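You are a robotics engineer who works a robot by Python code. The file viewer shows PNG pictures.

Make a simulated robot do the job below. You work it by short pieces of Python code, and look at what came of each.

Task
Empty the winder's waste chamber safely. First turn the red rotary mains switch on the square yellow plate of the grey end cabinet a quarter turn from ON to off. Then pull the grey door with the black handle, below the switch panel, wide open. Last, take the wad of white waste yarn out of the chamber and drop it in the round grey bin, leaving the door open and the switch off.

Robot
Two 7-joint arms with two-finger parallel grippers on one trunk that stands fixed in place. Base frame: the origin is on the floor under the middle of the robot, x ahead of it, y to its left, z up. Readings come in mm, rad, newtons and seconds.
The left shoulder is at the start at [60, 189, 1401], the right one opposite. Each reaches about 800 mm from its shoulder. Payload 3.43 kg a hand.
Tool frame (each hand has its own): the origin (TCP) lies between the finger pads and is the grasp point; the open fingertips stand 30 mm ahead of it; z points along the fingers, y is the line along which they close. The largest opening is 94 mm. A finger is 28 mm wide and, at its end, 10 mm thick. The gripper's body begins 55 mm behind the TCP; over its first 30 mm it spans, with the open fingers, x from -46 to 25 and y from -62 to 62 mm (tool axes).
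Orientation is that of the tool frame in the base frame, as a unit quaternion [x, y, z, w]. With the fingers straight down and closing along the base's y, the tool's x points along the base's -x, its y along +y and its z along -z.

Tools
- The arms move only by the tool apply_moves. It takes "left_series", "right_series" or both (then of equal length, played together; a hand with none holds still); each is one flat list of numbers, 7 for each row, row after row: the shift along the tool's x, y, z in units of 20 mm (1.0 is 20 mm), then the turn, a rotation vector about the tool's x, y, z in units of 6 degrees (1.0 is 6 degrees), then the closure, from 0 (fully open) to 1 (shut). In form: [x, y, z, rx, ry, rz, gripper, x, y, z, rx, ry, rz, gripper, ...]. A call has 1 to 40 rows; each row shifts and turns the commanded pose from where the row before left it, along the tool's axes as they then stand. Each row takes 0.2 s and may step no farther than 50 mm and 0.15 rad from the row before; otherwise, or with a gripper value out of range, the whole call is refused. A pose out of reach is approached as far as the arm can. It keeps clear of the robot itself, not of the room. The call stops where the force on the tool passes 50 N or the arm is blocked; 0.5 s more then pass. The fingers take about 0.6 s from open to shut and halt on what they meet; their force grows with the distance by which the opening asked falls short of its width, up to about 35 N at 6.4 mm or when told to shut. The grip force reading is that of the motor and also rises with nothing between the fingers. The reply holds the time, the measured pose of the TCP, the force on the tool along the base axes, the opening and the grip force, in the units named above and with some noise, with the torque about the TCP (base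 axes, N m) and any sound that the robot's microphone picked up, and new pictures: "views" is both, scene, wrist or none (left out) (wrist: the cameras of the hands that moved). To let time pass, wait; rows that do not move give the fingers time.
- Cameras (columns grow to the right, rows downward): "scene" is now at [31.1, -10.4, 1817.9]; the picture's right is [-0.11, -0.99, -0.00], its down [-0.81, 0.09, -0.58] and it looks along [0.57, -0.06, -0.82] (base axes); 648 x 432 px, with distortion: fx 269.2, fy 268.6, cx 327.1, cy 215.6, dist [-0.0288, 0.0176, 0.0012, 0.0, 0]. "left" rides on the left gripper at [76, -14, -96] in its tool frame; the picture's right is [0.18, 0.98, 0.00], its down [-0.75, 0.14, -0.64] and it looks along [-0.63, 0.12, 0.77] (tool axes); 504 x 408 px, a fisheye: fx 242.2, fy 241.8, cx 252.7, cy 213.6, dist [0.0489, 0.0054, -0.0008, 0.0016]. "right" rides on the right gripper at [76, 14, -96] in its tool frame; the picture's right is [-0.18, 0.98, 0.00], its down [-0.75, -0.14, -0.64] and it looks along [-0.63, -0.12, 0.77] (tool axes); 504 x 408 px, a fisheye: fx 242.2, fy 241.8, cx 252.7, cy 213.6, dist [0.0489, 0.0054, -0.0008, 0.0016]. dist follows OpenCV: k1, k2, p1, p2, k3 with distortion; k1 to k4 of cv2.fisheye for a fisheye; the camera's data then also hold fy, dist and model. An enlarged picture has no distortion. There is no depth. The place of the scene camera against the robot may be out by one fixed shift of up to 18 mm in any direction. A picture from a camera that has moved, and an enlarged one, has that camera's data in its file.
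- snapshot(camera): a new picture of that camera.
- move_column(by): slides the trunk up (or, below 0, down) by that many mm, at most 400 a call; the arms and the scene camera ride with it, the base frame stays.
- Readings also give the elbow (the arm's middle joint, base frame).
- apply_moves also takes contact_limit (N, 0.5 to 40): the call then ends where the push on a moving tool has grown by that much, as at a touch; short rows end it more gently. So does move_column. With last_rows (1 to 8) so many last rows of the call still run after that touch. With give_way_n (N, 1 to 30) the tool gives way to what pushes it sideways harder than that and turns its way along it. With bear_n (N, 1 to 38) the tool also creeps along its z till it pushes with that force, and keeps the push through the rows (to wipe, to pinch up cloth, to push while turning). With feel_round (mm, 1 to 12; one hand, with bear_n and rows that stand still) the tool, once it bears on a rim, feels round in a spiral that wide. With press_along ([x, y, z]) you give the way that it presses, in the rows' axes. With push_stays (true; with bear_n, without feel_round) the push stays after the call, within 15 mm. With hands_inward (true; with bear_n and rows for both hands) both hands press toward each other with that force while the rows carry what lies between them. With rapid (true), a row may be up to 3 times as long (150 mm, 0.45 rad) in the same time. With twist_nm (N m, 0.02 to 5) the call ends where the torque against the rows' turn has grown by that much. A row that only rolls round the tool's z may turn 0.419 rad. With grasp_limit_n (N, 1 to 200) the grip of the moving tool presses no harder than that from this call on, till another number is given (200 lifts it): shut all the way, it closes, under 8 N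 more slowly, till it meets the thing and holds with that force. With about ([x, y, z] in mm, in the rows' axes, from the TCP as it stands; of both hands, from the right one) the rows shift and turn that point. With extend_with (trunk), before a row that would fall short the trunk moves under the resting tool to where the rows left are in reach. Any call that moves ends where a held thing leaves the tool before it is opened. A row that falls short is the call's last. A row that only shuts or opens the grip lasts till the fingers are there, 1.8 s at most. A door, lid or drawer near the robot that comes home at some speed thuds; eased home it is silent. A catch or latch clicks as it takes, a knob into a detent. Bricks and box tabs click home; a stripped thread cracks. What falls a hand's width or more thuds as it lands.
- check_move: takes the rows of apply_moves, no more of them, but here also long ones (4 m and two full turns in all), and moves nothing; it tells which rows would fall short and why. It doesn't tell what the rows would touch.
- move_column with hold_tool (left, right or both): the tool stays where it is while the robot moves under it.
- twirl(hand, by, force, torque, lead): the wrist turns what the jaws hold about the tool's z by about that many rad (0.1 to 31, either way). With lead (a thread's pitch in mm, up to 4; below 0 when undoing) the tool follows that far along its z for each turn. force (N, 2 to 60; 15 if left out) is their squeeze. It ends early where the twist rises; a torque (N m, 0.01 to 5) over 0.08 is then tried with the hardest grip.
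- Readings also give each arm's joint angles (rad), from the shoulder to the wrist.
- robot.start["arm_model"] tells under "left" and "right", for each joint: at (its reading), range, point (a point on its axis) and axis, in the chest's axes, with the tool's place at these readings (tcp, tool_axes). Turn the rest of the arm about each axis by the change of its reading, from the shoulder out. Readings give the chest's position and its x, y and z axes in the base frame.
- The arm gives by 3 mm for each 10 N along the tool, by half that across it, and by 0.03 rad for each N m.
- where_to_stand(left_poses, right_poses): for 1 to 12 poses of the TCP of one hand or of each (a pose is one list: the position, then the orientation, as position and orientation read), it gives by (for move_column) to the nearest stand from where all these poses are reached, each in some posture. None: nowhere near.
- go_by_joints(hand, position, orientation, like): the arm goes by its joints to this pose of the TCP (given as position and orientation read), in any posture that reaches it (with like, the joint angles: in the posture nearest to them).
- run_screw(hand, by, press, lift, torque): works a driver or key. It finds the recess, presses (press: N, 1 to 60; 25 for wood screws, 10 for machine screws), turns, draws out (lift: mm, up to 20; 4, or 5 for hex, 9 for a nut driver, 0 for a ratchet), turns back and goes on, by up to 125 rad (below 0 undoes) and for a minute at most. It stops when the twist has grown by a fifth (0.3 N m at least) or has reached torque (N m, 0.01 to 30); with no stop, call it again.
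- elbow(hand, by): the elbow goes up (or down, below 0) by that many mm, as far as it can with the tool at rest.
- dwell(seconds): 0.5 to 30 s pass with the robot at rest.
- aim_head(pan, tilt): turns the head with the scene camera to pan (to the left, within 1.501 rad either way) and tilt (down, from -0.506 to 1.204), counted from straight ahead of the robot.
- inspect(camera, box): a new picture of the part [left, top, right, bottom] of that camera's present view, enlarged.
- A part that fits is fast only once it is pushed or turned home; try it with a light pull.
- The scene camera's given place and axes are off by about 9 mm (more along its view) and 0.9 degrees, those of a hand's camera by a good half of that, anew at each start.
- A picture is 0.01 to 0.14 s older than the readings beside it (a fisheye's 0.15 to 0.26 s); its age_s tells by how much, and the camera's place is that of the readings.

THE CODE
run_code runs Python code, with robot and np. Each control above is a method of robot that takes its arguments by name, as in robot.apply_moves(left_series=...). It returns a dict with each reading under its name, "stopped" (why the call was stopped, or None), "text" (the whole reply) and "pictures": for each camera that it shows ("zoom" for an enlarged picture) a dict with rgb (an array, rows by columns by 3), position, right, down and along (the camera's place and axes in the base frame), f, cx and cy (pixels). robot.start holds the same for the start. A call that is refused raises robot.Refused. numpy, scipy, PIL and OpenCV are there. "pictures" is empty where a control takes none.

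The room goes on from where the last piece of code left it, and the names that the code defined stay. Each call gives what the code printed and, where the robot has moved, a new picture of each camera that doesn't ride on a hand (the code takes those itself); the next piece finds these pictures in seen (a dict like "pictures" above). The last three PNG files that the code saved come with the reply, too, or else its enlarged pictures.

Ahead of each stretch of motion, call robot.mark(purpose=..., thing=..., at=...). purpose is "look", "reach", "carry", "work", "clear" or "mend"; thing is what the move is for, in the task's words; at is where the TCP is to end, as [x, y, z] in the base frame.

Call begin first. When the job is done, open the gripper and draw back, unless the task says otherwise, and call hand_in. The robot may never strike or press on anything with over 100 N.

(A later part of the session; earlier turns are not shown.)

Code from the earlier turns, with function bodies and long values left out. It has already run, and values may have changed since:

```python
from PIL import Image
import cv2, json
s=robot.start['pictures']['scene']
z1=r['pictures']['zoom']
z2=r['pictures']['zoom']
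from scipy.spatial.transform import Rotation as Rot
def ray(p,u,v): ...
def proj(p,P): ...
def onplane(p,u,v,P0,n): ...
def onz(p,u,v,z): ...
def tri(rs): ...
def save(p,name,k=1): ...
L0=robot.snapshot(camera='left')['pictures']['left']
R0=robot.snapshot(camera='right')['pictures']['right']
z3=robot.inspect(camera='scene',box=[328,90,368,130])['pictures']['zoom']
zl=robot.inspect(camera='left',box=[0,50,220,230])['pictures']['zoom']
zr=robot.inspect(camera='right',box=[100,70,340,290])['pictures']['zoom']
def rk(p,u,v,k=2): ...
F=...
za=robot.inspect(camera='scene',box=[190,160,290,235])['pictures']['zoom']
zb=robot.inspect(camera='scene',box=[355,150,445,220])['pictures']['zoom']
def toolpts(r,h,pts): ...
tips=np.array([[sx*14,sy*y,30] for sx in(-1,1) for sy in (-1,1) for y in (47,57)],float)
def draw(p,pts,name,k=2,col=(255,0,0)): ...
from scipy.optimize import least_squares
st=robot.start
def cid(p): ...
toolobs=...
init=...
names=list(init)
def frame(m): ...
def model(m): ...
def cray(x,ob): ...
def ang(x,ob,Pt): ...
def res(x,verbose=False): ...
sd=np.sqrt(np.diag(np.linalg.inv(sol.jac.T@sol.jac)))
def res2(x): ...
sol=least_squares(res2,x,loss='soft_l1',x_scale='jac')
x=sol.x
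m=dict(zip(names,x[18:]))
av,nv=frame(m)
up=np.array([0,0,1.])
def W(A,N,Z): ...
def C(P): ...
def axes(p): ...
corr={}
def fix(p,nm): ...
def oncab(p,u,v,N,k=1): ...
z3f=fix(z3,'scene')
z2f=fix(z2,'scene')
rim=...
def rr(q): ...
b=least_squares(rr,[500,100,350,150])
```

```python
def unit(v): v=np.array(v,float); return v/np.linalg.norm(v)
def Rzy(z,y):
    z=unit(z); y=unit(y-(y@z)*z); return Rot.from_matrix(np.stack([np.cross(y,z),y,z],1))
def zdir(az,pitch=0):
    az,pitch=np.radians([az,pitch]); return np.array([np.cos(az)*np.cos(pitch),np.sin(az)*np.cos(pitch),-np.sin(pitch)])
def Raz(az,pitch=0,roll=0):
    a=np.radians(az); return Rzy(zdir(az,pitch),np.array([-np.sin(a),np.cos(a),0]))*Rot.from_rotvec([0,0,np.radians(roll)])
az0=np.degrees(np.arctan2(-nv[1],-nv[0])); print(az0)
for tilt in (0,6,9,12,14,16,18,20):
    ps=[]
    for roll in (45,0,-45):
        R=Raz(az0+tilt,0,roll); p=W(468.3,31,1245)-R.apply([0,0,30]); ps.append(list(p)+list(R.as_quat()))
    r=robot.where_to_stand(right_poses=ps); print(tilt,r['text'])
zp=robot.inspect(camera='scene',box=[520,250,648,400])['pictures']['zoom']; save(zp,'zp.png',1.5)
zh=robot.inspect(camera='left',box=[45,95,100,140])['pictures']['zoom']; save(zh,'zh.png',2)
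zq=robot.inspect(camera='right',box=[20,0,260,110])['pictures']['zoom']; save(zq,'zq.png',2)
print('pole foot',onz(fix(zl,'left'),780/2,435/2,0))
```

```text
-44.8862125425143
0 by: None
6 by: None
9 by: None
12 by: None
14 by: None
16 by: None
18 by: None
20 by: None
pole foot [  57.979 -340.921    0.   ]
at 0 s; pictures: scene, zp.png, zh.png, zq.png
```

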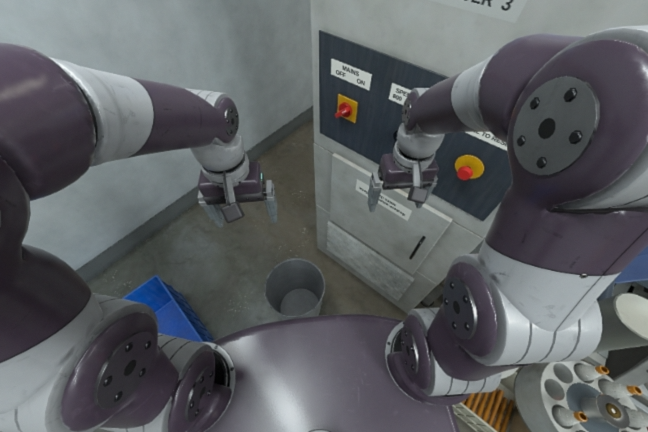

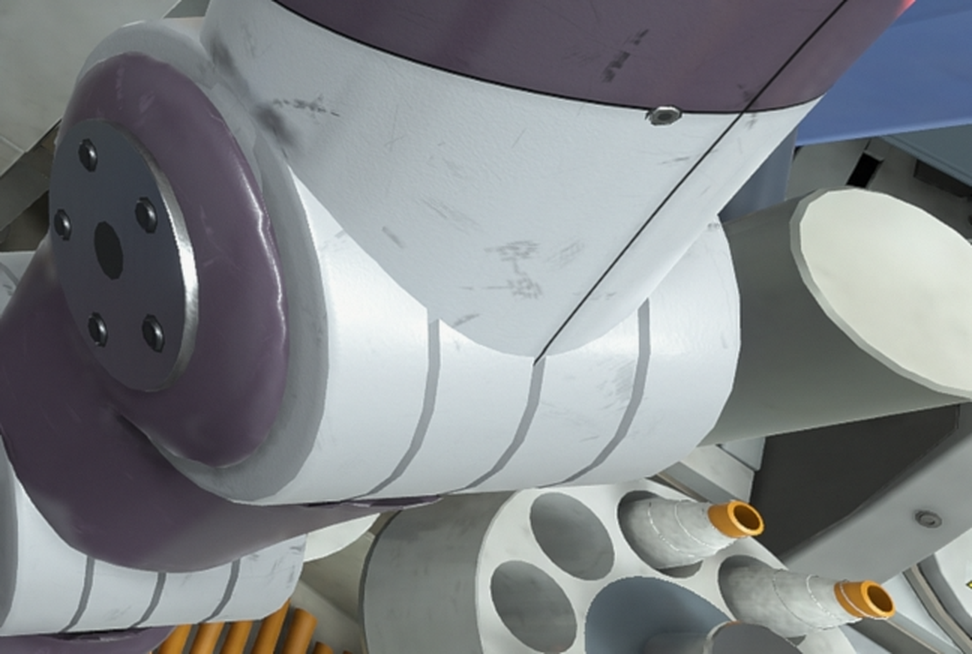

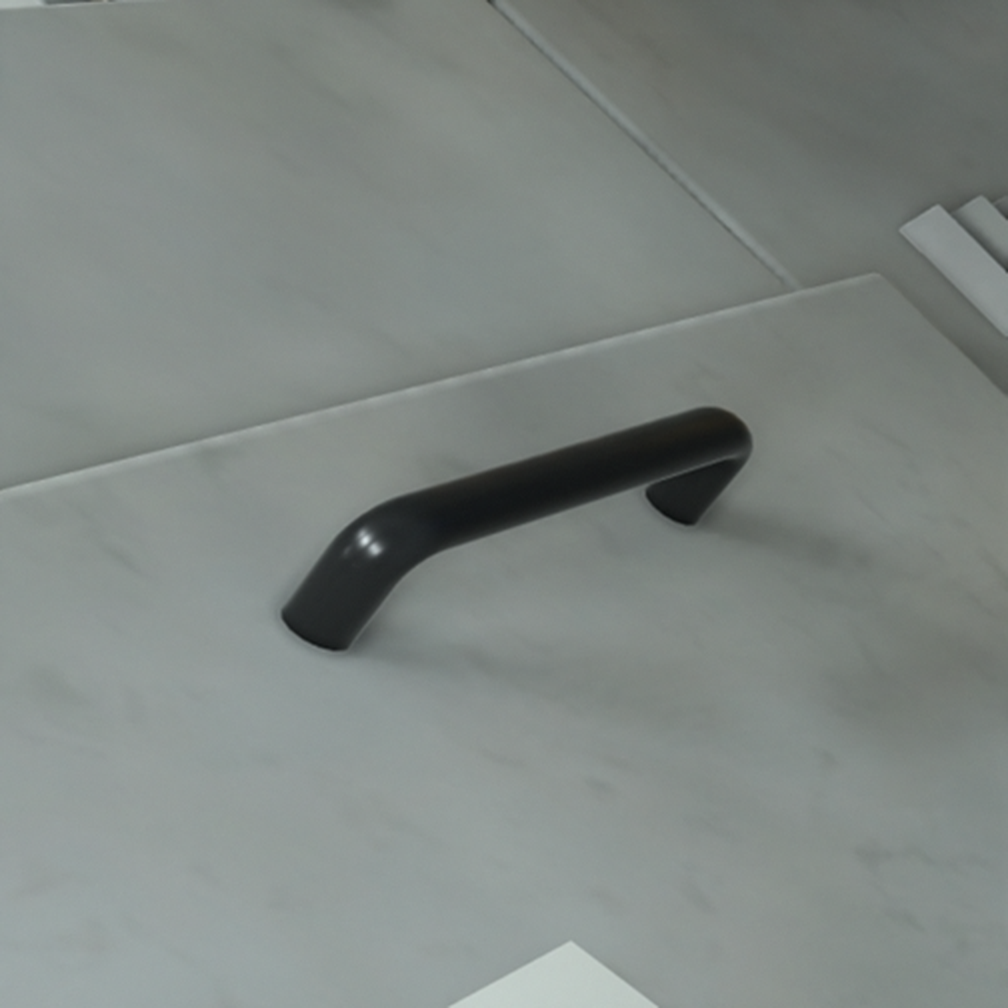

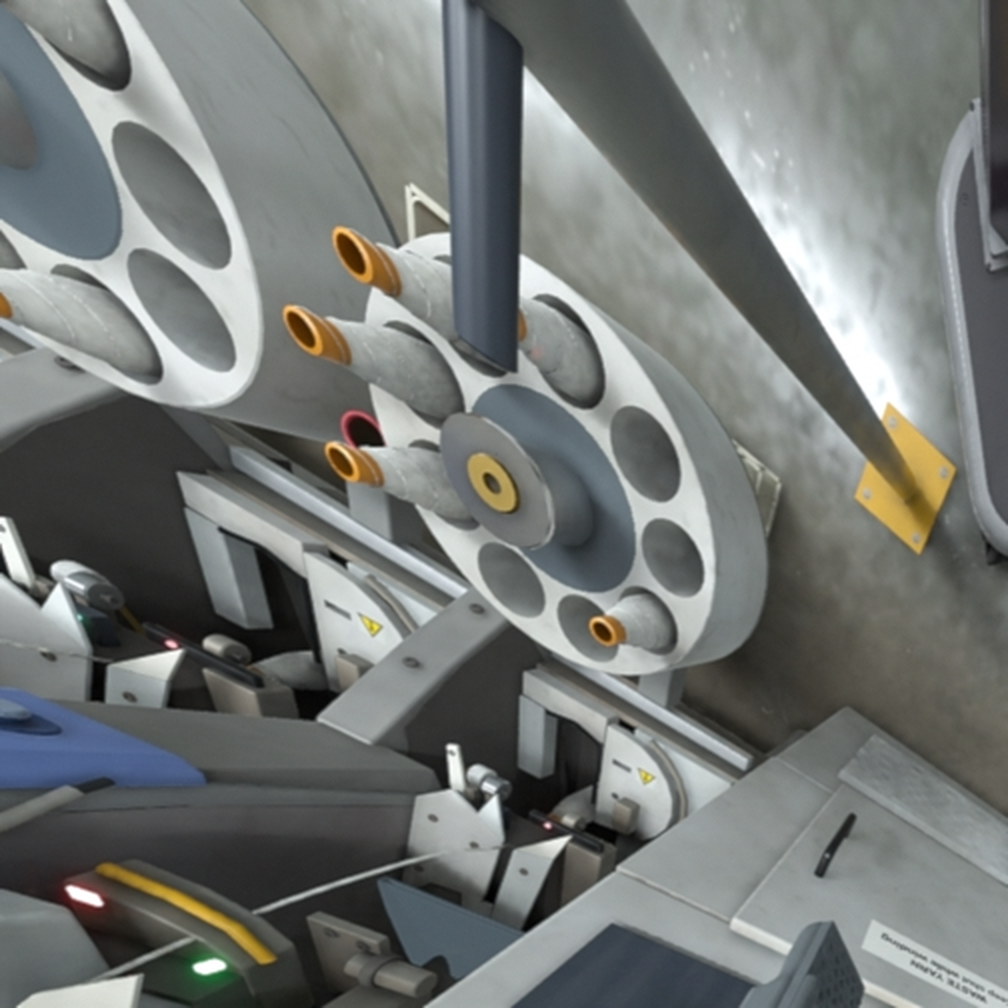

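```python
AM=st['arm_model']
def fk(h,q,cz=1401.2):
    M=AM[h]; R=np.eye(3); t=np.zeros(3); pts=[]
    for i in range(7):
        p=np.array(M['point'][i]); pts.append(R@p+t)
        Ri=cv2.Rodrigues(unit(M['axis'][i])*(q[i]-M['at'][i]))[0]
        t=t+R@(p-Ri@p); R=R@Ri
    c=np.array([1.2,0.2,cz])
    return R@np.array(M['tcp'])+t+c, Rot.from_matrix(R@np.array(M['tool_axes']).T), np.array(pts)+c
def ik(h,p,R,q0,cz,margin=0.02):
    lo,hi=np.array(AM[h]['range']).T; lo=lo+margin; hi=hi-margin
    q0=np.clip(q0,lo+1e-6,hi-1e-6)
    def f(q):
        a,b,_=fk(h,q,cz); return np.r_[a-p,300*(b*R.inv()).as_rotvec(),0.5*(q-q0)]
    r=least_squares(f,q0,bounds=(lo,hi)); return r.x,np.linalg.norm(r.fun[:3]),np.linalg.norm(r.fun[3:6])/300
for tilt in (10,14,18,22):
    for roll in (45,0,-45):
        R=Raz(az0+tilt,0,roll); p=W(468.3,31,1245)-R.apply([0,0,30])
        for q0 in ([0,1.3,0,.6,1.5,-.7,-1.5],[0,1.3,0,.6,-1.5,-.7,1.5]):
            q,e,e2=ik('right',p,R,q0,1245); print(tilt,roll,p.round(0),q.round(2),round(e,1),round(e2,3))
for d in (700,740,760,770,780,790,800):
    print(d,robot.where_to_stand(right_poses=[[60+d,-189,1245]+list(Raz(0).as_quat())])['text'])
```

```text
10 45 [ 804. -147. 1245.] [-0.27  1.57 -0.21  0.34  1.46 -0.88 -0.62] 2.6 0.005
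10 45 [ 804. -147. 1245.] [-0.27  1.57 -0.21  0.34 -1.68  0.88  2.52] 2.5 0.004
10 0 [ 804. -147. 1245.] [-0.27  1.57 -0.21  0.34  1.46 -0.88 -1.4 ] 2.6 0.004
10 0 [ 804. -147. 1245.] [-0.27  1.57 -0.21  0.34 -1.68  0.88  1.74] 2.5 0.004
10 -45 [ 804. -147. 1245.] [-0.27  1.57 -0.21  0.34  1.46 -0.88 -2.19] 2.6 0.005
10 -45 [ 804. -147. 1245.] [-0.27  1.57 -0.21  0.34 -1.68  0.88  0.95] 2.5 0.004
14 45 [ 803. -149. 1245.] [-0.25  1.37  0.25  0.05  1.47 -0.79 -0.65] 0.0 0.0
14 45 [ 803. -149. 1245.] [-0.25  1.78 -0.32  0.05 -1.52  0.79  2.28] 0.0 0.0
14 0 [ 803. -149. 1245.] [-0.25  1.3   0.06  0.48  1.3  -0.83 -1.19] 0.0 0.0
14 0 [ 803. -149. 1245.] [-0.25  1.29  0.22  0.27 -1.77  0.81  1.86] 0.0 0.0
14 -45 [ 803. -149. 1245.] [-0.25  1.34 -0.05  0.58  1.28 -0.83 -1.94] 0.0 0.0
14 -45 [ 803. -149. 1245.] [-0.25  1.32  0.02  0.53 -1.85  0.83  1.19] 0.0 0.0
18 45 [ 802. -151. 1245.] [-0.23  1.19  0.49  0.05  1.38 -0.71 -0.54] 0.0 0.0
18 45 [ 802. -151. 1245.] [-0.23  1.29 -0.12  0.81  1.13 -0.79 -0.19] 0.0 0.0
18 0 [ 802. -151. 1245.] [-0.23  1.17  0.2   0.56  1.18 -0.77 -1.05] 0.0 0.0
18 0 [ 802. -151. 1245.] [-0.23  1.15  0.45  0.19 -1.83  0.73  1.91] 0.0 0.0
18 -45 [ 802. -151. 1245.] [-0.23  1.22  0.04  0.7   1.15 -0.78 -1.79] 0.0 0.0
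18 -45 [ 802. -151. 1245.] [-0.23  1.18  0.16  0.6  -1.97  0.77  1.32] 0.0 0.0
22 45 [ 801. -153. 1245.] [-0.21  1.08  0.64  0.05  1.3  -0.63 -0.45] 0.0 0.0
22 45 [ 801. -153. 1245.] [-0.21  1.22 -0.09  0.92  0.99 -0.75 -0.05] 0.0 0.0
22 0 [ 801. -153. 1245.] [-0.21  1.07  0.31  0.59  1.06 -0.71 -0.93] 0.0 0.0
22 0 [ 801. -153. 1245.] [-0.21  1.08  0.64  0.05 -1.85  0.63  1.91] 0.0 0.0
22 -45 [ 801. -153. 1245.] [-0.21  1.13  0.12  0.77  1.01 -0.74 -1.66] 0.0 0.0
22 -45 [ 801. -153. 1245.] [-0.21  1.07  0.3   0.6  -2.09  0.71  1.43] 0.0 0.0
700 by: -100.0
740 by: -100.0
760 by: -100.0
770 by: None
780 by: None
790 by: None
800 by: None
at 0 s; pictures: scene
```

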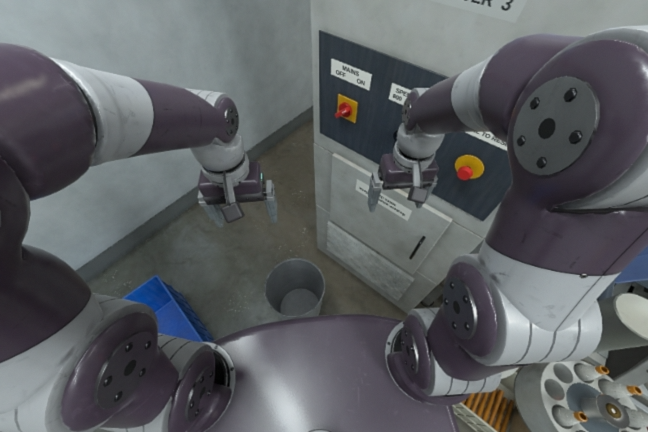

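```python
def pose(r,h): return np.array(r[h+'_position'],float),Rot.from_quat(r[h+'_orientation'])
def torows(p,R,path):
    rows=[]
    for p1,R1,g in path:
        rows+=list(R.inv().apply(np.array(p1)-p)/20)+list(np.degrees((R.inv()*R1).as_rotvec())/6)+[float(g)]
        p,R=np.array(p1,float),R1
    return [float(v) for v in rows]
def seg(p0,R0_,p1,R1,g0,g1=None,ds=45,da=0.14,n=None):
    g1=g0 if g1 is None else g1
    rv=(R0_.inv()*R1).as_rotvec(); p0=np.array(p0,float); p1=np.array(p1,float)
    n=n or max(1,int(np.ceil(max(np.linalg.norm(p1-p0)/ds,np.linalg.norm(rv)/da))))
    return [(p0+(p1-p0)*i/n,R0_*Rot.from_rotvec(rv*i/n),g0+(g1-g0)*i/n) for i in range(1,n+1)]
p0,Q0=pose(st,'right')
for tilt in (12,15,18,22,26):
    R=Raz(az0+tilt,0,45); p=W(468.3,31,1401)-R.apply([0,0,30])
    path=seg(p0,Q0,p+60*nv,R,0.5)+seg(p+60*nv,R,p,R,.5,n=3)+seg(p,R,p,Raz(az0+tilt,0,-45),.5,n=6)
    r=robot.check_move(right_series=torows(p0,Q0,path)); print(tilt,len(path),r['text'])
print(r.keys())
```

```text
12 24 every row is in reach
15 23 every row is in reach
18 23 every row is in reach
22 23 every row is in reach
26 23 every row is in reach
dict_keys(['stopped', 'text', 'every row is in reach', 'pictures'])
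at 0 s; pictures: scene
```

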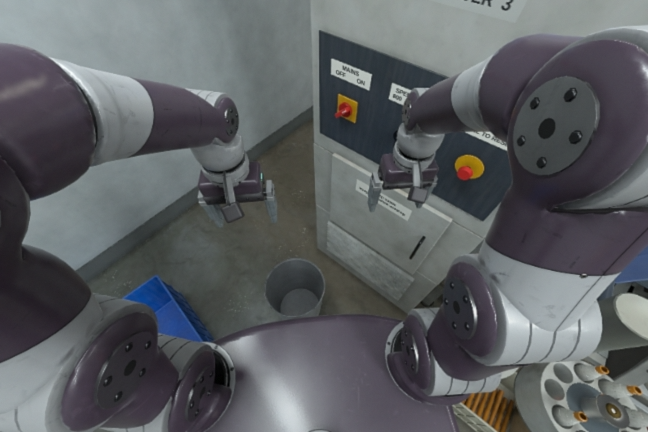

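```python
for tilt in (4,8,10):
    R=Raz(az0+tilt,0,45); p=W(468.3,31,1401)-R.apply([0,0,30])
    path=seg(p0,Q0,p+60*nv,R,0.5)+seg(p+60*nv,R,p,R,.5,n=3)+seg(p,R,p,Raz(az0+tilt,0,-45),.5,n=6)
    r=robot.check_move(right_series=torows(p0,Q0,path)); print(tilt,len(path),r['text'])
hinge=W(507,10,0)
def door(P,phi): return hinge+Rot.from_rotvec([0,0,-np.radians(phi)]).apply(np.array(P)-hinge)
pl,Ql=pose(st,'left')
for cz in (820,880):
    dz=1401-cz
    H=W(28.4,55,795+dz)
    def hp(phi,back=0):
        R=Raz(-53-phi*0.2,0,0); return door(H,phi)-R.apply([0,0,8+back]),R
    path=[(pl,Ql,0)]*3+seg(pl,Ql,*hp(0,60),.5,n=6)+seg(*hp(0,60),*hp(0),.5,n=1)+[(*hp(f),1) for f in np.arange(5,101,5)]
    pr=np.array([430,-200,1245+dz]);Rr=Raz(-10,10,0)
    rp=seg(p0,Q0,pr,Rr,0,n=3); rp+=[rp[-1]]*(len(path)-3)
    r=robot.check_move(left_series=torows(pl,Ql,path),right_series=torows(p0,Q0,rp)); print(cz,len(path),r['text'])
```

```text
4 24 right hand would fall short: row 14, 15, 16, 17, 18, 19, 20, 21, 22, 23, 24 (row 14: joint 4, 6 at its end (1 is at the shoulder); short by 9.0 mm and 0.052 rad; no clear posture reaches the last pose from here; it does with the tool turned by [0.0, 0.0, 0.524] rad about the base axes; with extend_with the robot looks for a place from which the rows are in reach)
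8 24 right hand would fall short: row 15, 16, 18, 19, 20, 21, 22, 23, 24 (row 15: joint 4, 6 at its end (1 is at the shoulder); short by 17.0 mm and 0.087 rad; no clear posture reaches the last pose from here; it does with the tool turned by [0.0, 0.0, 0.524] rad about the base axes; with extend_with the robot looks for a place from which the rows are in reach)
10 24 right hand would fall short: row 15 (row 15: joint 4, 6 at its end (1 is at the shoulder); short by 5.0 mm and 0.017 rad; no clear posture reaches the last pose from here; it does with the tool turned by [0.0, 0.0, 0.524] rad about the base axes; with extend_with the robot looks for a place from which the rows are in reach)
820 30 left hand would fall short: row 11, 12, 13, 14, 15, 16, 17, 18, 19, 20, 21, 22, 23, 24, 25, 26, 27, 28, 29, 30 (row 11: joint 4, 5 at its end (1 is at the shoulder); short by 11.0 mm and 0.017 rad; another posture of the arm reaches the last pose; with extend_with the robot looks for a place from which the rows are in reach)
880 30 left hand would fall short: row 9, 10, 11, 12, 13, 14, 15, 16, 17, 18, 19, 20, 21, 22, 23, 24, 25, 26, 27, 28, 29, 30 (row 9: joint 4, 5 at its end (1 is at the shoulder); short by 20.0 mm and 0.07 rad; another posture of the arm reaches the last pose; with extend_with the robot looks for a place from which the rows are in reach)
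at 0 s; pictures: scene
```

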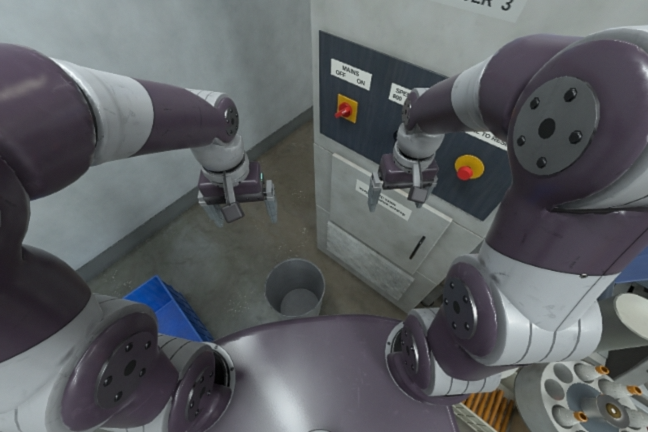

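```python
cur=st
def show(r):
    print('t',r['t'],'stopped',r['stopped'],'chest',r['chest position'])
    for h in ('left','right'):
        if h+'_position' in r:
            p,R=pose(r,h); print(h,p,'cab',C(p).round(1),'z',R.apply([0,0,1]),'F',r[h+'_ft_force'],'M',r[h+'_moment'],'w',r[h+'_gripper_width'],r[h+'_grip_force'],'q',r[h+'_joint angles'],'el',r[h+'_elbow'])
    for k in r:
        if k not in st: print(k,':',r[k])
def swpose(tilt,roll,N=32,back=0,A=468.3,Z=1245):
    R=Raz(az0+tilt,0,roll); return W(A,N,Z)-R.apply([0,0,30+back]),R
pp,Rp=swpose(20,45,back=65)
robot.mark(purpose='reach',thing='red rotary mains switch',at=[float(v) for v in swpose(15,45)[0]])
cur=robot.move_column(by=-145); show(cur)
p0,Q0=pose(cur,'right')
path=seg(p0,Q0,pp,Rp,0,0.66)
full=path+seg(pp,Rp,*swpose(15,45),.66,n=3)+[(*swpose(15,r_),1) for r_ in np.linspace(45,-48,13)[1:]]
c=robot.check_move(right_series=torows(p0,Q0,full)); print(c['text'])
if 'every row' in c['text']:
    cur=robot.apply_moves(right_series=torows(p0,Q0,path)); show(cur)
    R1=robot.snapshot(camera='right')['pictures']['right']
    plate=[W(468.3+a*39.5,10,1245+b*39.5) for a in(-1,1) for b in (-1,1)]
    bar=[W(*v) for v in ([452.1,45,1269.3],[444.2,45,1260.9],[484.4,45,1220],[492.9,45,1228.6])]
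    draw(fix(R1,'right'),plate+bar,'r1.png',2,(0,255,0))
```

```text
t 2.3 stopped None chest [0.1, -0.7, 1255.1]
left [ 332.9  105.  1240.3] cab [ 309.3  572.6 1240.3] z [ 0.  0. -1.] F [-0.1, -0.7, 0.4] M [-0.01, -0.01, 0.01] w 94.2 0.1 q [-0.297, 0.086, -0.106, 2.206, 0.0, 0.958, 0.297] el [105.8, 176.2, 1574.9]
right [ 359.8 -206.4 1214.9] cab [ 107.7  333.7 1214.9] z [ 0.  0. -1.] F [0.3, 0.3, 0.4] M [-0.02, -0.01, 0.02] w 94.0 0.0 q [0.056, 0.082, 0.052, 2.133, 0.0, 0.874, -0.056] el [129.5, -190.7, 1564.9]
every row is in reach
t 5.8 stopped None chest [0.4, -0.3, 1254.6]
left [ 333.9  106.  1241.2] cab [ 310.7  572.6 1241.2] z [ 0.  0. -1.] F [-1.0, -0.4, -0.2] M [0.0, -0.01, 0.01] w 94.2 0.1 q [-0.297, 0.093, -0.133, 2.224, 0.0, 0.956, 0.297] el [99.4, 175.6, 1572.1]
right [ 738.6 -121.6 1243. ] cab [ 435.1  125.2 1243. ] z [ 0.907 -0.421 -0.004] F [1.0, -0.7, 0.3] M [0.04, 0.0, 0.02] w 31.8 0.1 q [-0.304, 0.693, 1.058, 0.204, -1.958, 0.815, 2.896] el [301.6, -114.9, 1314.3]
right joints allow a turn about the tool's z of : [0.175, -6.109]
at 6 s; pictures: scene, r1.png
```

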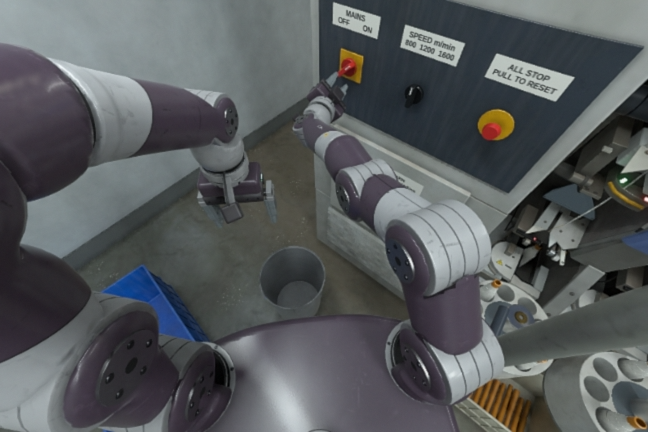

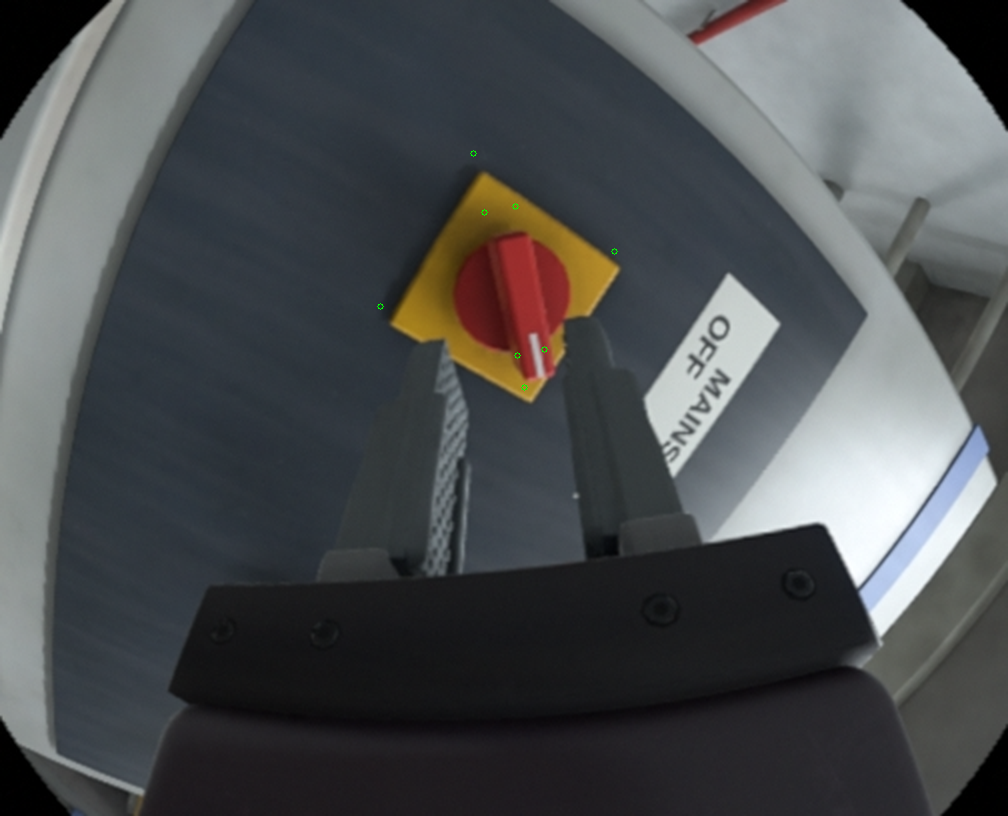

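```python
cur1=cur
S1=seen['scene']
zs=robot.inspect(camera='scene',box=[300,40,390,110])['pictures']['zoom']; save(zs,'zs.png',2)
zw=robot.inspect(camera='right',box=[185,75,325,215])['pictures']['zoom']; save(zw,'zw.png',2)
zt=robot.inspect(camera='scene',box=[300,0,480,130])['pictures']['zoom']; save(zt,'zt.png',2)
```

```text
at 6 s; pictures: zs.png, zw.png, zt.png
```

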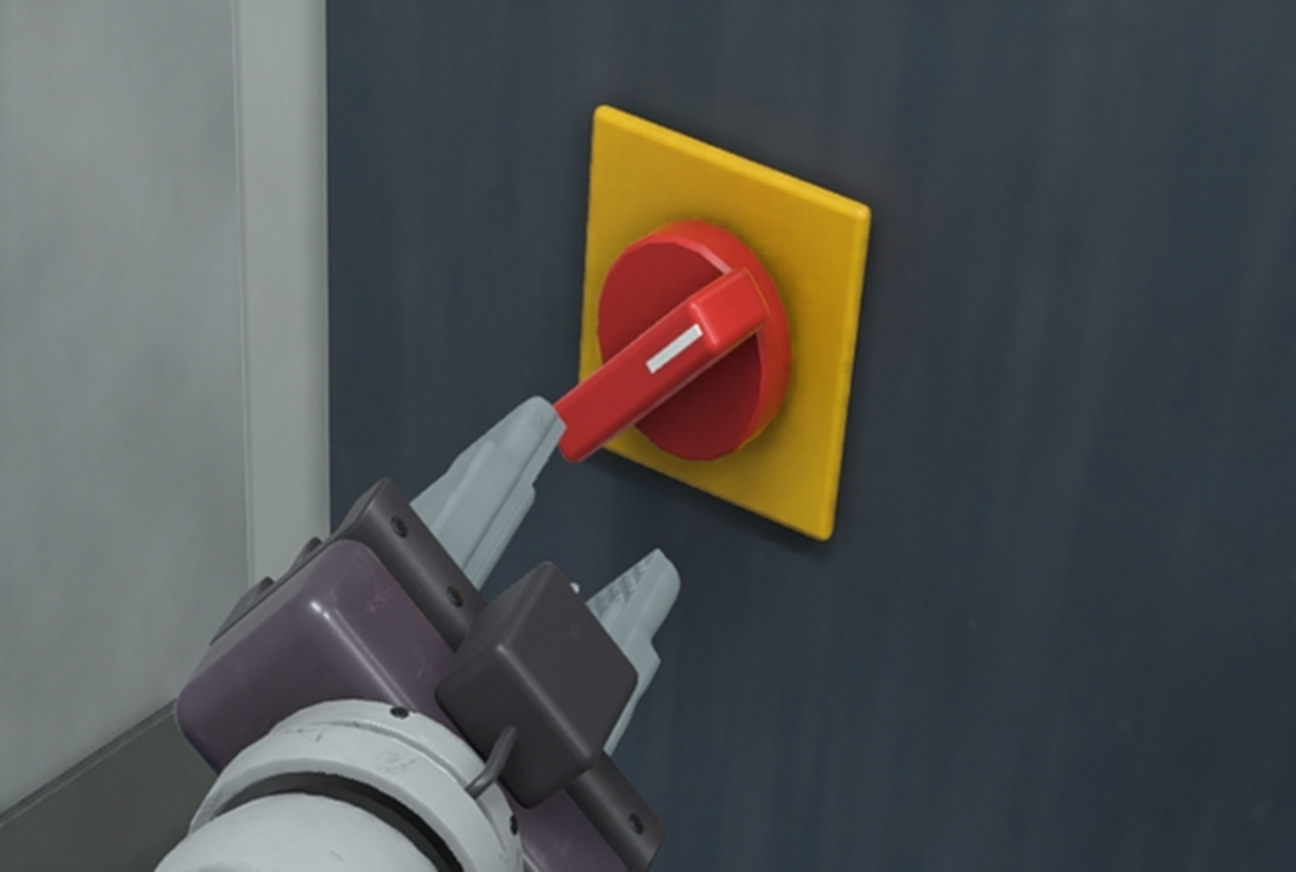

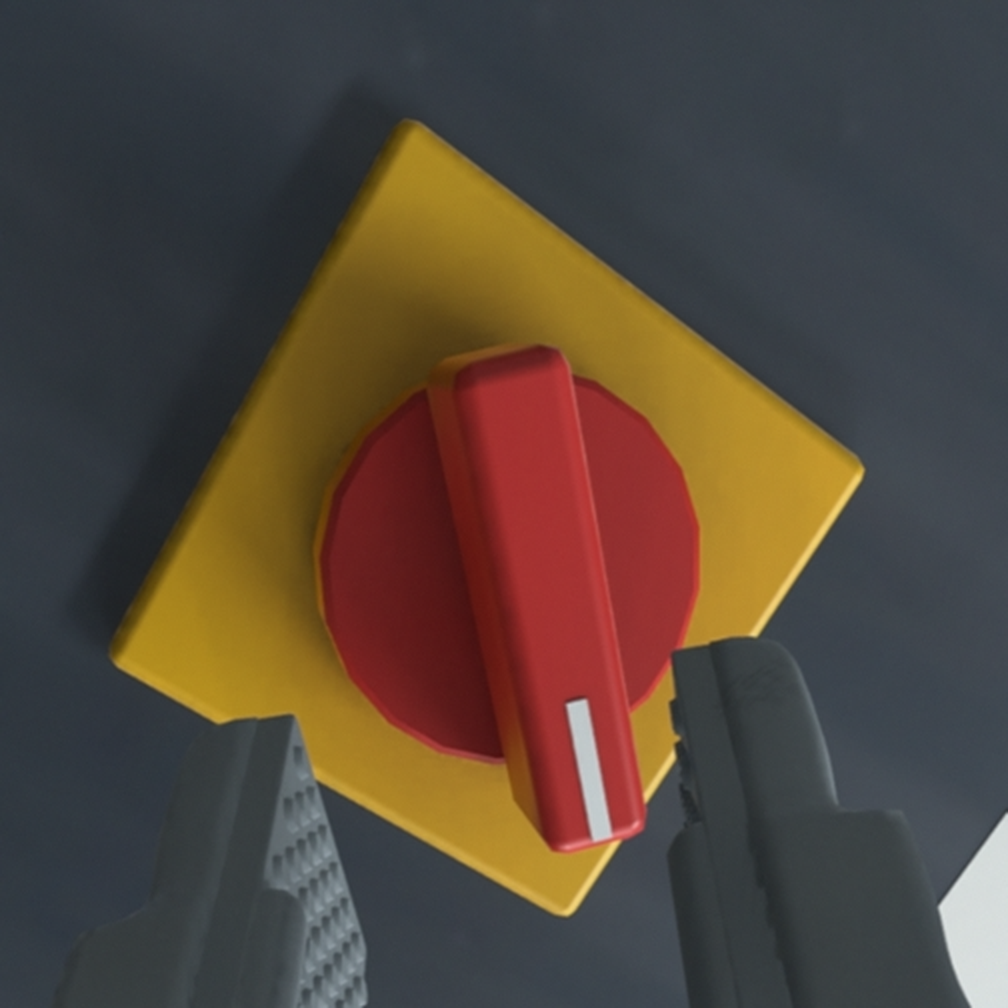

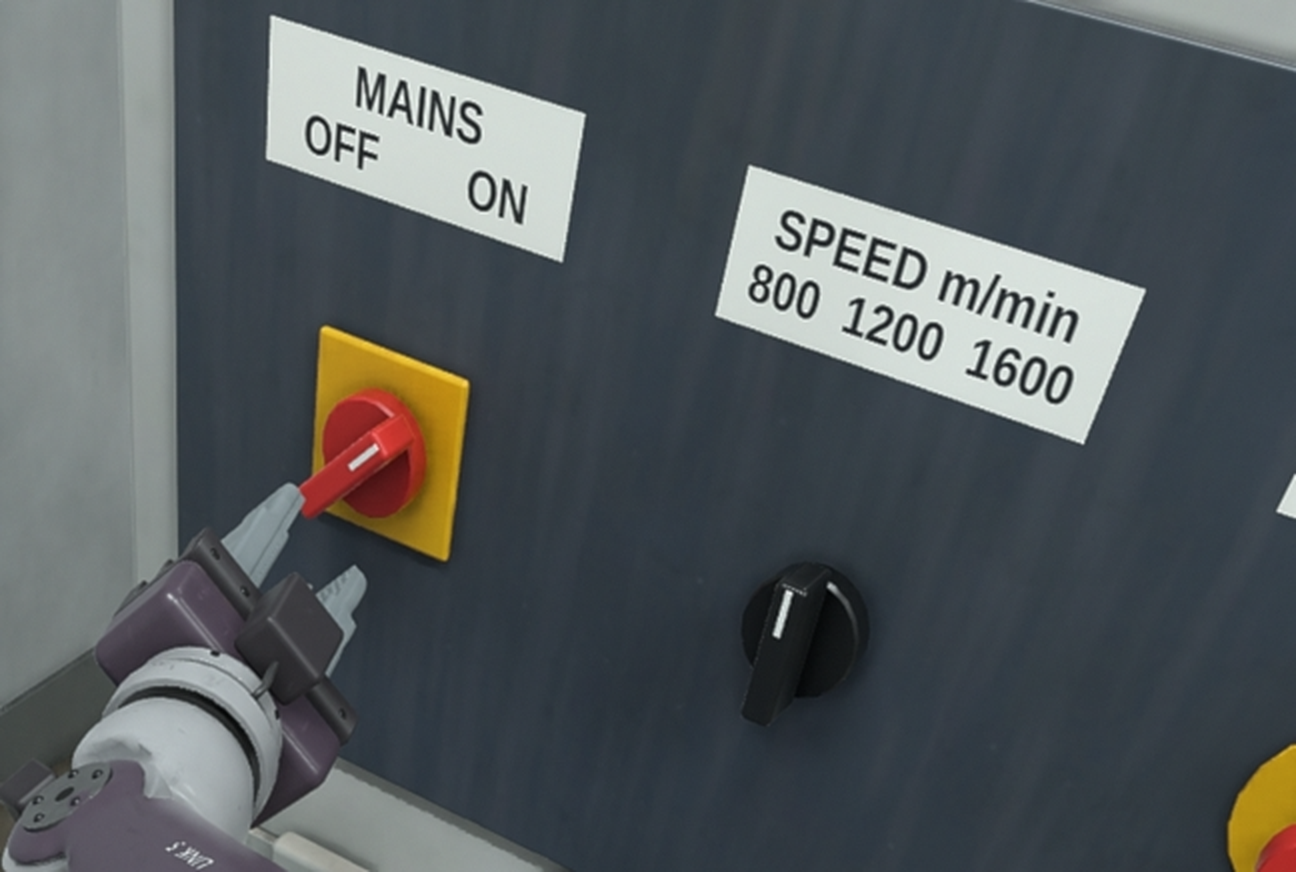

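```python
for p in (s,z1,z2,z3,za,zb,zs,zt,S1): p['cam']=0
for p in (L0,zl,zh): p['cam']=1
for p in (R0,zr,R1,zw): p['cam']=2
def cray(x,ob):
    o,d=rk(*ob); c=x[6*ob[0]['cam']:][:6]; A=axes(ob[0])
    return o+A@c[:3],Rot.from_rotvec(A@c[3:]).apply(d)
cid=lambda p:p['cam']
SW={'stripeO':[(zs,699,330.5),(zw,601,837.5),(z3,445.5,340.5,1.5)],'stripeI':[(zs,649,367.5),(zw,576,701),(z3,389,372.5,1.5)],
'pTL':[(zs,595,108),(zw,866,470),(z3,328,68,1.5)],'pTR':[(zs,868,210),(zw,569,917),(z3,636,208,1.5)],'pBR':[(zs,829,543),(zw,109,657),(z3,598,539,1.5)],'pBL':[(zw,410,116)],
'mBL':[(zt,266,159),(R1,729,273),(z1,209,117,1)],'mTL':[(zt,271,15),(R1,781,324),(z1,211,40,1)]}
init2=dict(A=468,Z=1245,pN=8,ph=39.5,bN=42,r1=26,r2=10,mA=540,mN=3,mB=1340,mT=1390)
n0=len(names)
def res3(x,verbose=False):
    out=list(res2(x[:18+n0])); m=dict(zip(names,x[18:])); k=dict(zip(init2,x[18+n0:]))
    a,n=frame(m); Wl=lambda A,N,Z: a*A+n*(N-m['D'])+up*Z; h=k['ph']; c=np.sqrt(.5)
    M={'stripeO':Wl(k['A']-c*k['r1'],k['bN'],k['Z']+c*k['r1']),'stripeI':Wl(k['A']-c*k['r2'],k['bN'],k['Z']+c*k['r2']),
    'pTL':Wl(k['A']+h,k['pN'],k['Z']+h),'pTR':Wl(k['A']-h,k['pN'],k['Z']+h),'pBR':Wl(k['A']-h,k['pN'],k['Z']-h),'pBL':Wl(k['A']+h,k['pN'],k['Z']-h),
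    'mBL':Wl(k['mA'],k['mN'],k['mB']),'mTL':Wl(k['mA'],k['mN'],k['mT'])}
    obs=[(ob,M[nm],0.001 if ob[0]['cam']==0 else 0.004,nm) for nm,v in SW.items() for ob in v]
    T=lambda q: toolpts(cur1,'right',q)
    obs+=[((zs,398,525),T([-m['sx'],m['y1'],m['sz_']]),.001,'s'),((zs,454,596),T([-m['sx'],m['y2'],m['sz_']]),.001,'s'),((zs,636,823),T([-m['sx'],-m['y1'],m['sz_']]),.001,'s'),
      ((zs,566,428),T([-m['tx'],15.9,m['tz']]),.001,'t'),((zs,658,549),T([-m['tx'],-15.9,m['tz']]),.001,'t'),
      ((zw,293,715),T([m['tx'],-15.9,m['tz']]),.003,'t'),((zw,672,651),T([m['tx'],15.9,m['tz']]),.003,'t')]
    for ob,Pt,sg,nm in obs:
        e=ang(x,ob,Pt)/sg; out+=list(e)
        if verbose: print(nm,ob[0]['cam'],round(np.linalg.norm(e),1),end='; ')
    out.append((k['mN']-4)/2)
    return np.array(out)
x0=np.r_[np.concatenate([np.r_[corr[k][0],corr[k][1]] for k in ('scene','left','right')]),x[18:18+n0],list(init2.values())]
sol=least_squares(res3,x0,loss='soft_l1',x_scale='jac'); X=sol.x; res3(X,True); print()
sd=np.sqrt(np.diag(np.linalg.inv(sol.jac.T@sol.jac)))
m=dict(zip(names,X[18:])); k=dict(zip(init2,X[18+n0:])); av,nv=frame(m); az0=np.degrees(np.arctan2(-nv[1],-nv[0]))
print(X[:18].reshape(3,6)); print({a:round(float(v),3) for a,v in m.items()}); print({a:round(float(v),1) for a,v in k.items()})
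for i,nm in enumerate(('scene','left','right')): corr[nm]=(X[6*i:6*i+3],X[6*i+3:6*i+6])
print('bar top centre',W(k['A'],k['bN'],k['Z']))
zwf,zsf=fix(zw,'right'),fix(zs,'scene')
print('bar',[oncab(zwf,*uv,k['bN']-1,2).round(1) for uv in [(455,366),(565,347),(647,832),(551,852)]])
for N in (16,20,24,28): print(N,'disc',oncab(zsf,680,348,N,2).round(1),oncab(zwf,511,567,N,2).round(1),oncab(zwf,322,567,N,2).round(1), 'bar root',oncab(zsf,756,333,N,2).round(1))
```

```text
stripeO 0 0.2; stripeO 2 0.3; stripeO 0 0.5; stripeI 0 0.4; stripeI 2 0.3; stripeI 0 0.1; pTL 0 0.6; pTL 2 0.3; pTL 0 0.2; pTR 0 0.1; pTR 2 0.5; pTR 0 0.1; pBR 0 0.9; pBR 2 0.6; pBR 0 0.8; pBL 2 0.9; mBL 0 0.6; mBL 2 0.4; mBL 0 0.3; mTL 0 0.4; mTL 2 0.3; mTL 0 0.1; s 0 1.0; s 0 0.7; s 0 0.3; t 0 1.2; t 0 1.1; t 2 1.4; t 2 5.4; 
[[  1.057  15.604   7.797  -0.015   0.015  -0.011]
 [  2.109  -0.808 -10.571   0.011   0.004   0.002]
 [ -1.286  -3.578   4.113  -0.003  -0.004  -0.004]]
{'yaw': 0.789, 'D': 733.504, 'dT': 23.083, 'aL': 627.336, 'aR': -141.934, 'dL': 506.532, 'dR': -21.858, 'dzT': 1020.244, 'dzB': 535.917, 'lL': 374.573, 'lR': 114.97, 'lT': 960.867, 'lB': 891.668, 'fz': 0.325, 'sz': 997.203, 's2z': 544.804, 'ha': 25.168, 'hn': 54.773, 'hT': 855.598, 'hB': 710.835, 'sx': 24.304, 'sz_': -64.128, 'y1': 39.231, 'y2': 21.508, 'tx': 13.778, 'tz': 29.423}
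{'A': 463.0, 'Z': 1250.1, 'pN': 12.8, 'ph': 39.3, 'bN': 51.6, 'r1': 29.6, 'r2': 11.5, 'mA': 538.3, 'mN': 9.2, 'mB': 1344.3, 'mT': 1394.4}
bar top centre [ 810.021 -152.162 1250.071]
bar [array([ 478.4,   50.6, 1226.1]), array([ 486.7,   50.6, 1235.5]), array([ 445.7,   50.6, 1276.1]), array([ 437.3,   50.6, 1266.7])]
16 disc [ 470.6   16.  1244. ] [ 463.6   16.  1251.7] [ 449.9   16.  1229.4] bar root [ 448.9   16.  1254.7]
20 disc [ 467.9   20.  1246.4] [ 463.6   20.  1250.7] [ 450.2   20.  1228.9] bar root [ 446.3   20.  1257. ]
24 disc [ 465.3   24.  1248.8] [ 463.6   24.  1249.8] [ 450.5   24.  1228.3] bar root [ 443.8   24.  1259.3]
28 disc [ 462.6   28.  1251.2] [ 463.6   28.  1248.8] [ 450.8   28.  1227.7] bar root [ 441.3   28.  1261.6]
at 6 s; pictures: none, as the robot has not moved
```

```python
def swpose(tilt,roll,N=35,back=0,A=463.0,Z=1250.1):
    R=Raz(az0+tilt,0,roll); return W(A,43,Z)-R.apply([0,0,30+back-(43-N)]),R   # tool axis passes through the middle of the gripped part
p0,Q0=pose(cur,'right')
path=[(*swpose(17,45,back=38),.66),(*swpose(14.5,45,back=18),.66),(*swpose(13,45,back=6),.68),(*swpose(13,45),.72)]
full=path+[(*swpose(13,r_),1) for r_ in np.linspace(45,-48,13)[1:]]
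c=robot.check_move(right_series=torows(p0,Q0,full)); print(c['text'])
if 'every row' in c['text']:
    robot.mark(purpose='reach',thing='red rotary mains switch',at=[float(v) for v in path[-1][0]])
    cur=robot.apply_moves(right_series=torows(p0,Q0,path)); show(cur); print('target',path[-1][0])
    if np.linalg.norm(cur['right_ft_force'])<4 and np.linalg.norm(pose(cur,'right')[0]-path[-1][0])<3.5:
        cur=robot.apply_moves(right_series=[0,0,0,0,0,0,1]); show(cur)
    save(robot.inspect(camera='scene',box=[310,40,385,100])['pictures']['zoom'],'a.png',1.5)
    save(robot.inspect(camera='right',box=[160,70,350,260])['pictures']['zoom'],'b.png',1.5)
```

```text
every row is in reach
t 7.8 stopped None chest [3.5, 0.3, 1256.2]
left [ 334.4  106.4 1239.4] cab [ 311.2  571.3 1239.4] z [-0.002 -0.    -1.   ] F [-0.3, -1.4, -0.2] M [-0.01, 0.0, 0.01] w 94.2 0.1 q [-0.297, 0.094, -0.129, 2.225, 0.0, 0.953, 0.297] el [99.3, 178.0, 1575.4]
right [ 799.1 -146.3 1252.8] cab [ 459.4   63.5 1252.8] z [ 0.85  -0.527  0.001] F [-0.8, 0.8, 0.1] M [-0.01, 0.02, 0.01] w 26.0 0.0 q [-0.262, 1.255, 0.302, 0.215, -1.759, 0.834, 2.627] el [360.4, -107.4, 1274.4]
right joints allow a turn about the tool's z of : [0.349, -5.76]
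target [ 797.473 -146.627 1250.1  ]
t 8.4 stopped None chest [2.8, 1.0, 1256.5]
left [ 335.2  106.6 1240.1] cab [ 311.9  570.8 1240.1] z [-0.002 -0.    -1.   ] F [-0.2, -0.3, -0.4] M [0.0, 0.01, 0.03] w 94.2 0.0 q [-0.295, 0.094, -0.129, 2.225, 0.0, 0.953, 0.297] el [99.3, 178.0, 1575.4]
right [ 798.  -147.3 1252. ] cab [ 457.9   63.6 1252. ] z [ 0.846 -0.534 -0.003] F [0.9, -0.8, 0.1] M [0.11, 0.2, -0.27] w 16.8 35.3 q [-0.262, 1.248, 0.307, 0.218, -1.752, 0.841, 2.627] el [356.5, -108.4, 1275.8]
left_mean force : [0.02, -0.34, 0.14]
right_mean force : [0.16, -0.13, 0.13]
right joints allow a turn about the tool's z of : [0.349, -5.76]
at 8 s; pictures: scene, a.png, b.png
```

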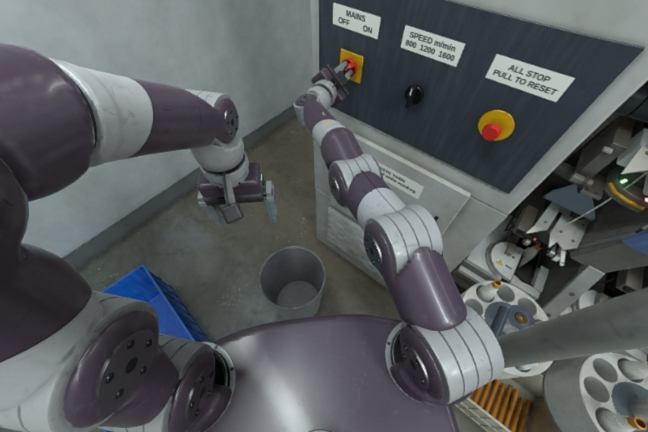

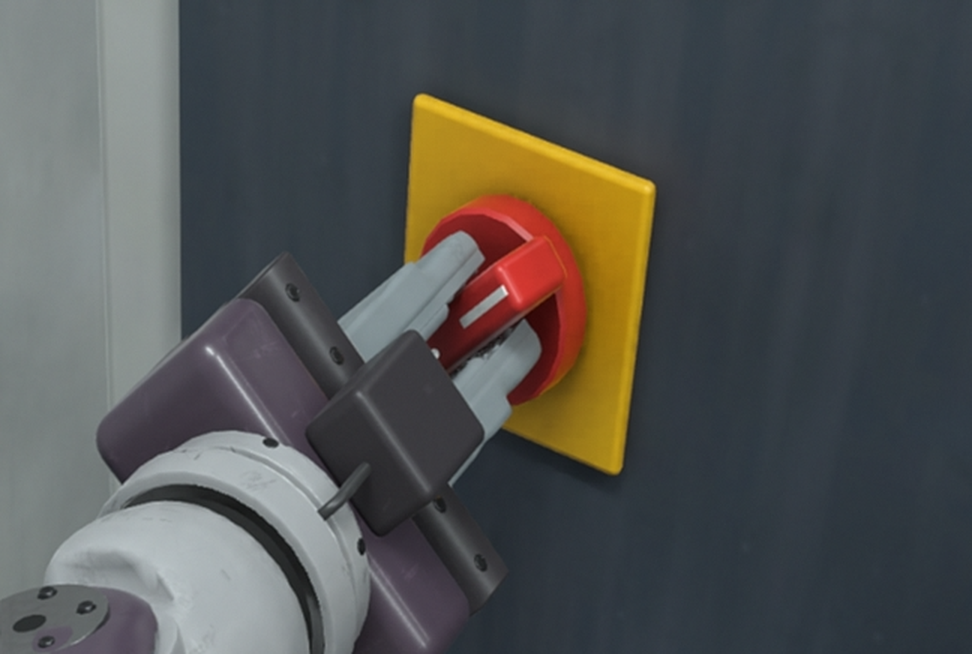

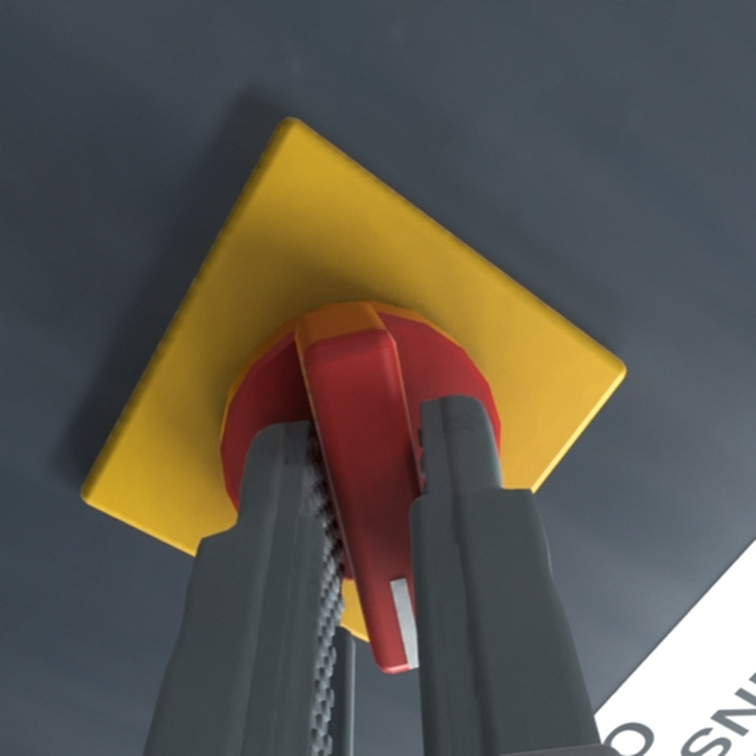

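```python
robot.mark(purpose='work',thing='red rotary mains switch',at=[798,-147,1251])
rows=[]
for d in [4,7,8,8,8,8,8,8,8,8,7,5,3]: rows+=[0,0,0,0,0,-d/6,1]
cur=robot.apply_moves(right_series=rows,twist_nm=1.5); show(cur); print(cur['text'])
za2=robot.inspect(camera='scene',box=[310,40,385,100])['pictures']['zoom'];save(za2,'a.png',1.5)
zb2=robot.inspect(camera='right',box=[160,70,350,260])['pictures']['zoom'];save(zb2,'b.png',1.5)
```

```text
t 11.5 stopped None chest [3.1, 1.2, 1256.4]
left [ 334.4  107.7 1239.3] cab [ 312.1  572.2 1239.3] z [-0.002 -0.002 -1.   ] F [0.3, 0.4, 0.7] M [0.02, 0.0, 0.01] w 94.2 0.0 q [-0.298, 0.091, -0.129, 2.227, 0.0, 0.953, 0.298] el [101.3, 175.5, 1573.2]
right [ 800.5 -145.  1252. ] cab [ 461.3   63.4 1252. ] z [ 0.845 -0.534  0.005] F [4.1, 6.2, -0.2] M [0.3, -0.24, -0.42] w 16.7 35.1 q [-0.264, 1.286, 0.058, 0.539, -1.857, 0.873, 1.216] el [361.7, -108.6, 1303.1]
right joints allow a turn about the tool's z of : [1.92, -4.189]
heard : click
t: 11.5
left_position: [334.4, 107.7, 1239.3]
left_orientation: [-0.001, 1.0, -0.001, -0.001]
left_ft_force: [0.3, 0.4, 0.7]
left_moment: [0.02, 0.0, 0.01]
left_gripper_width: 94.2
left_grip_force: 0.0
left_joint angles: [-0.298, 0.091, -0.129, 2.227, 0.0, 0.953, 0.298]
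left_elbow: [101.3, 175.5, 1573.2]
right_position: [800.5, -145.0, 1252.0]
right_orientation: [-0.076, 0.701, -0.441, 0.555]
right_ft_force: [4.1, 6.2, -0.2]
right_moment: [0.3, -0.24, -0.42]
right_gripper_width: 16.7
right_grip_force: 35.1
right_joint angles: [-0.264, 1.286, 0.058, 0.539, -1.857, 0.873, 1.216]
right_elbow: [361.7, -108.6, 1303.1]
right joints allow a turn about the tool's z of: [1.92, -4.189]
trunk travel left (down, up): [-828.0, 162.0]
chest position: [3.1, 1.2, 1256.4]
chest axes: [[1.0, 0.0001, -0.0026], [-0.0001, 1.0, -0.0016], [0.0026, 0.0016, 1.0]]
head pan, tilt: [-0.112, 0.955]
heard: click
at 11 s; pictures: scene, a.png, b.png
```

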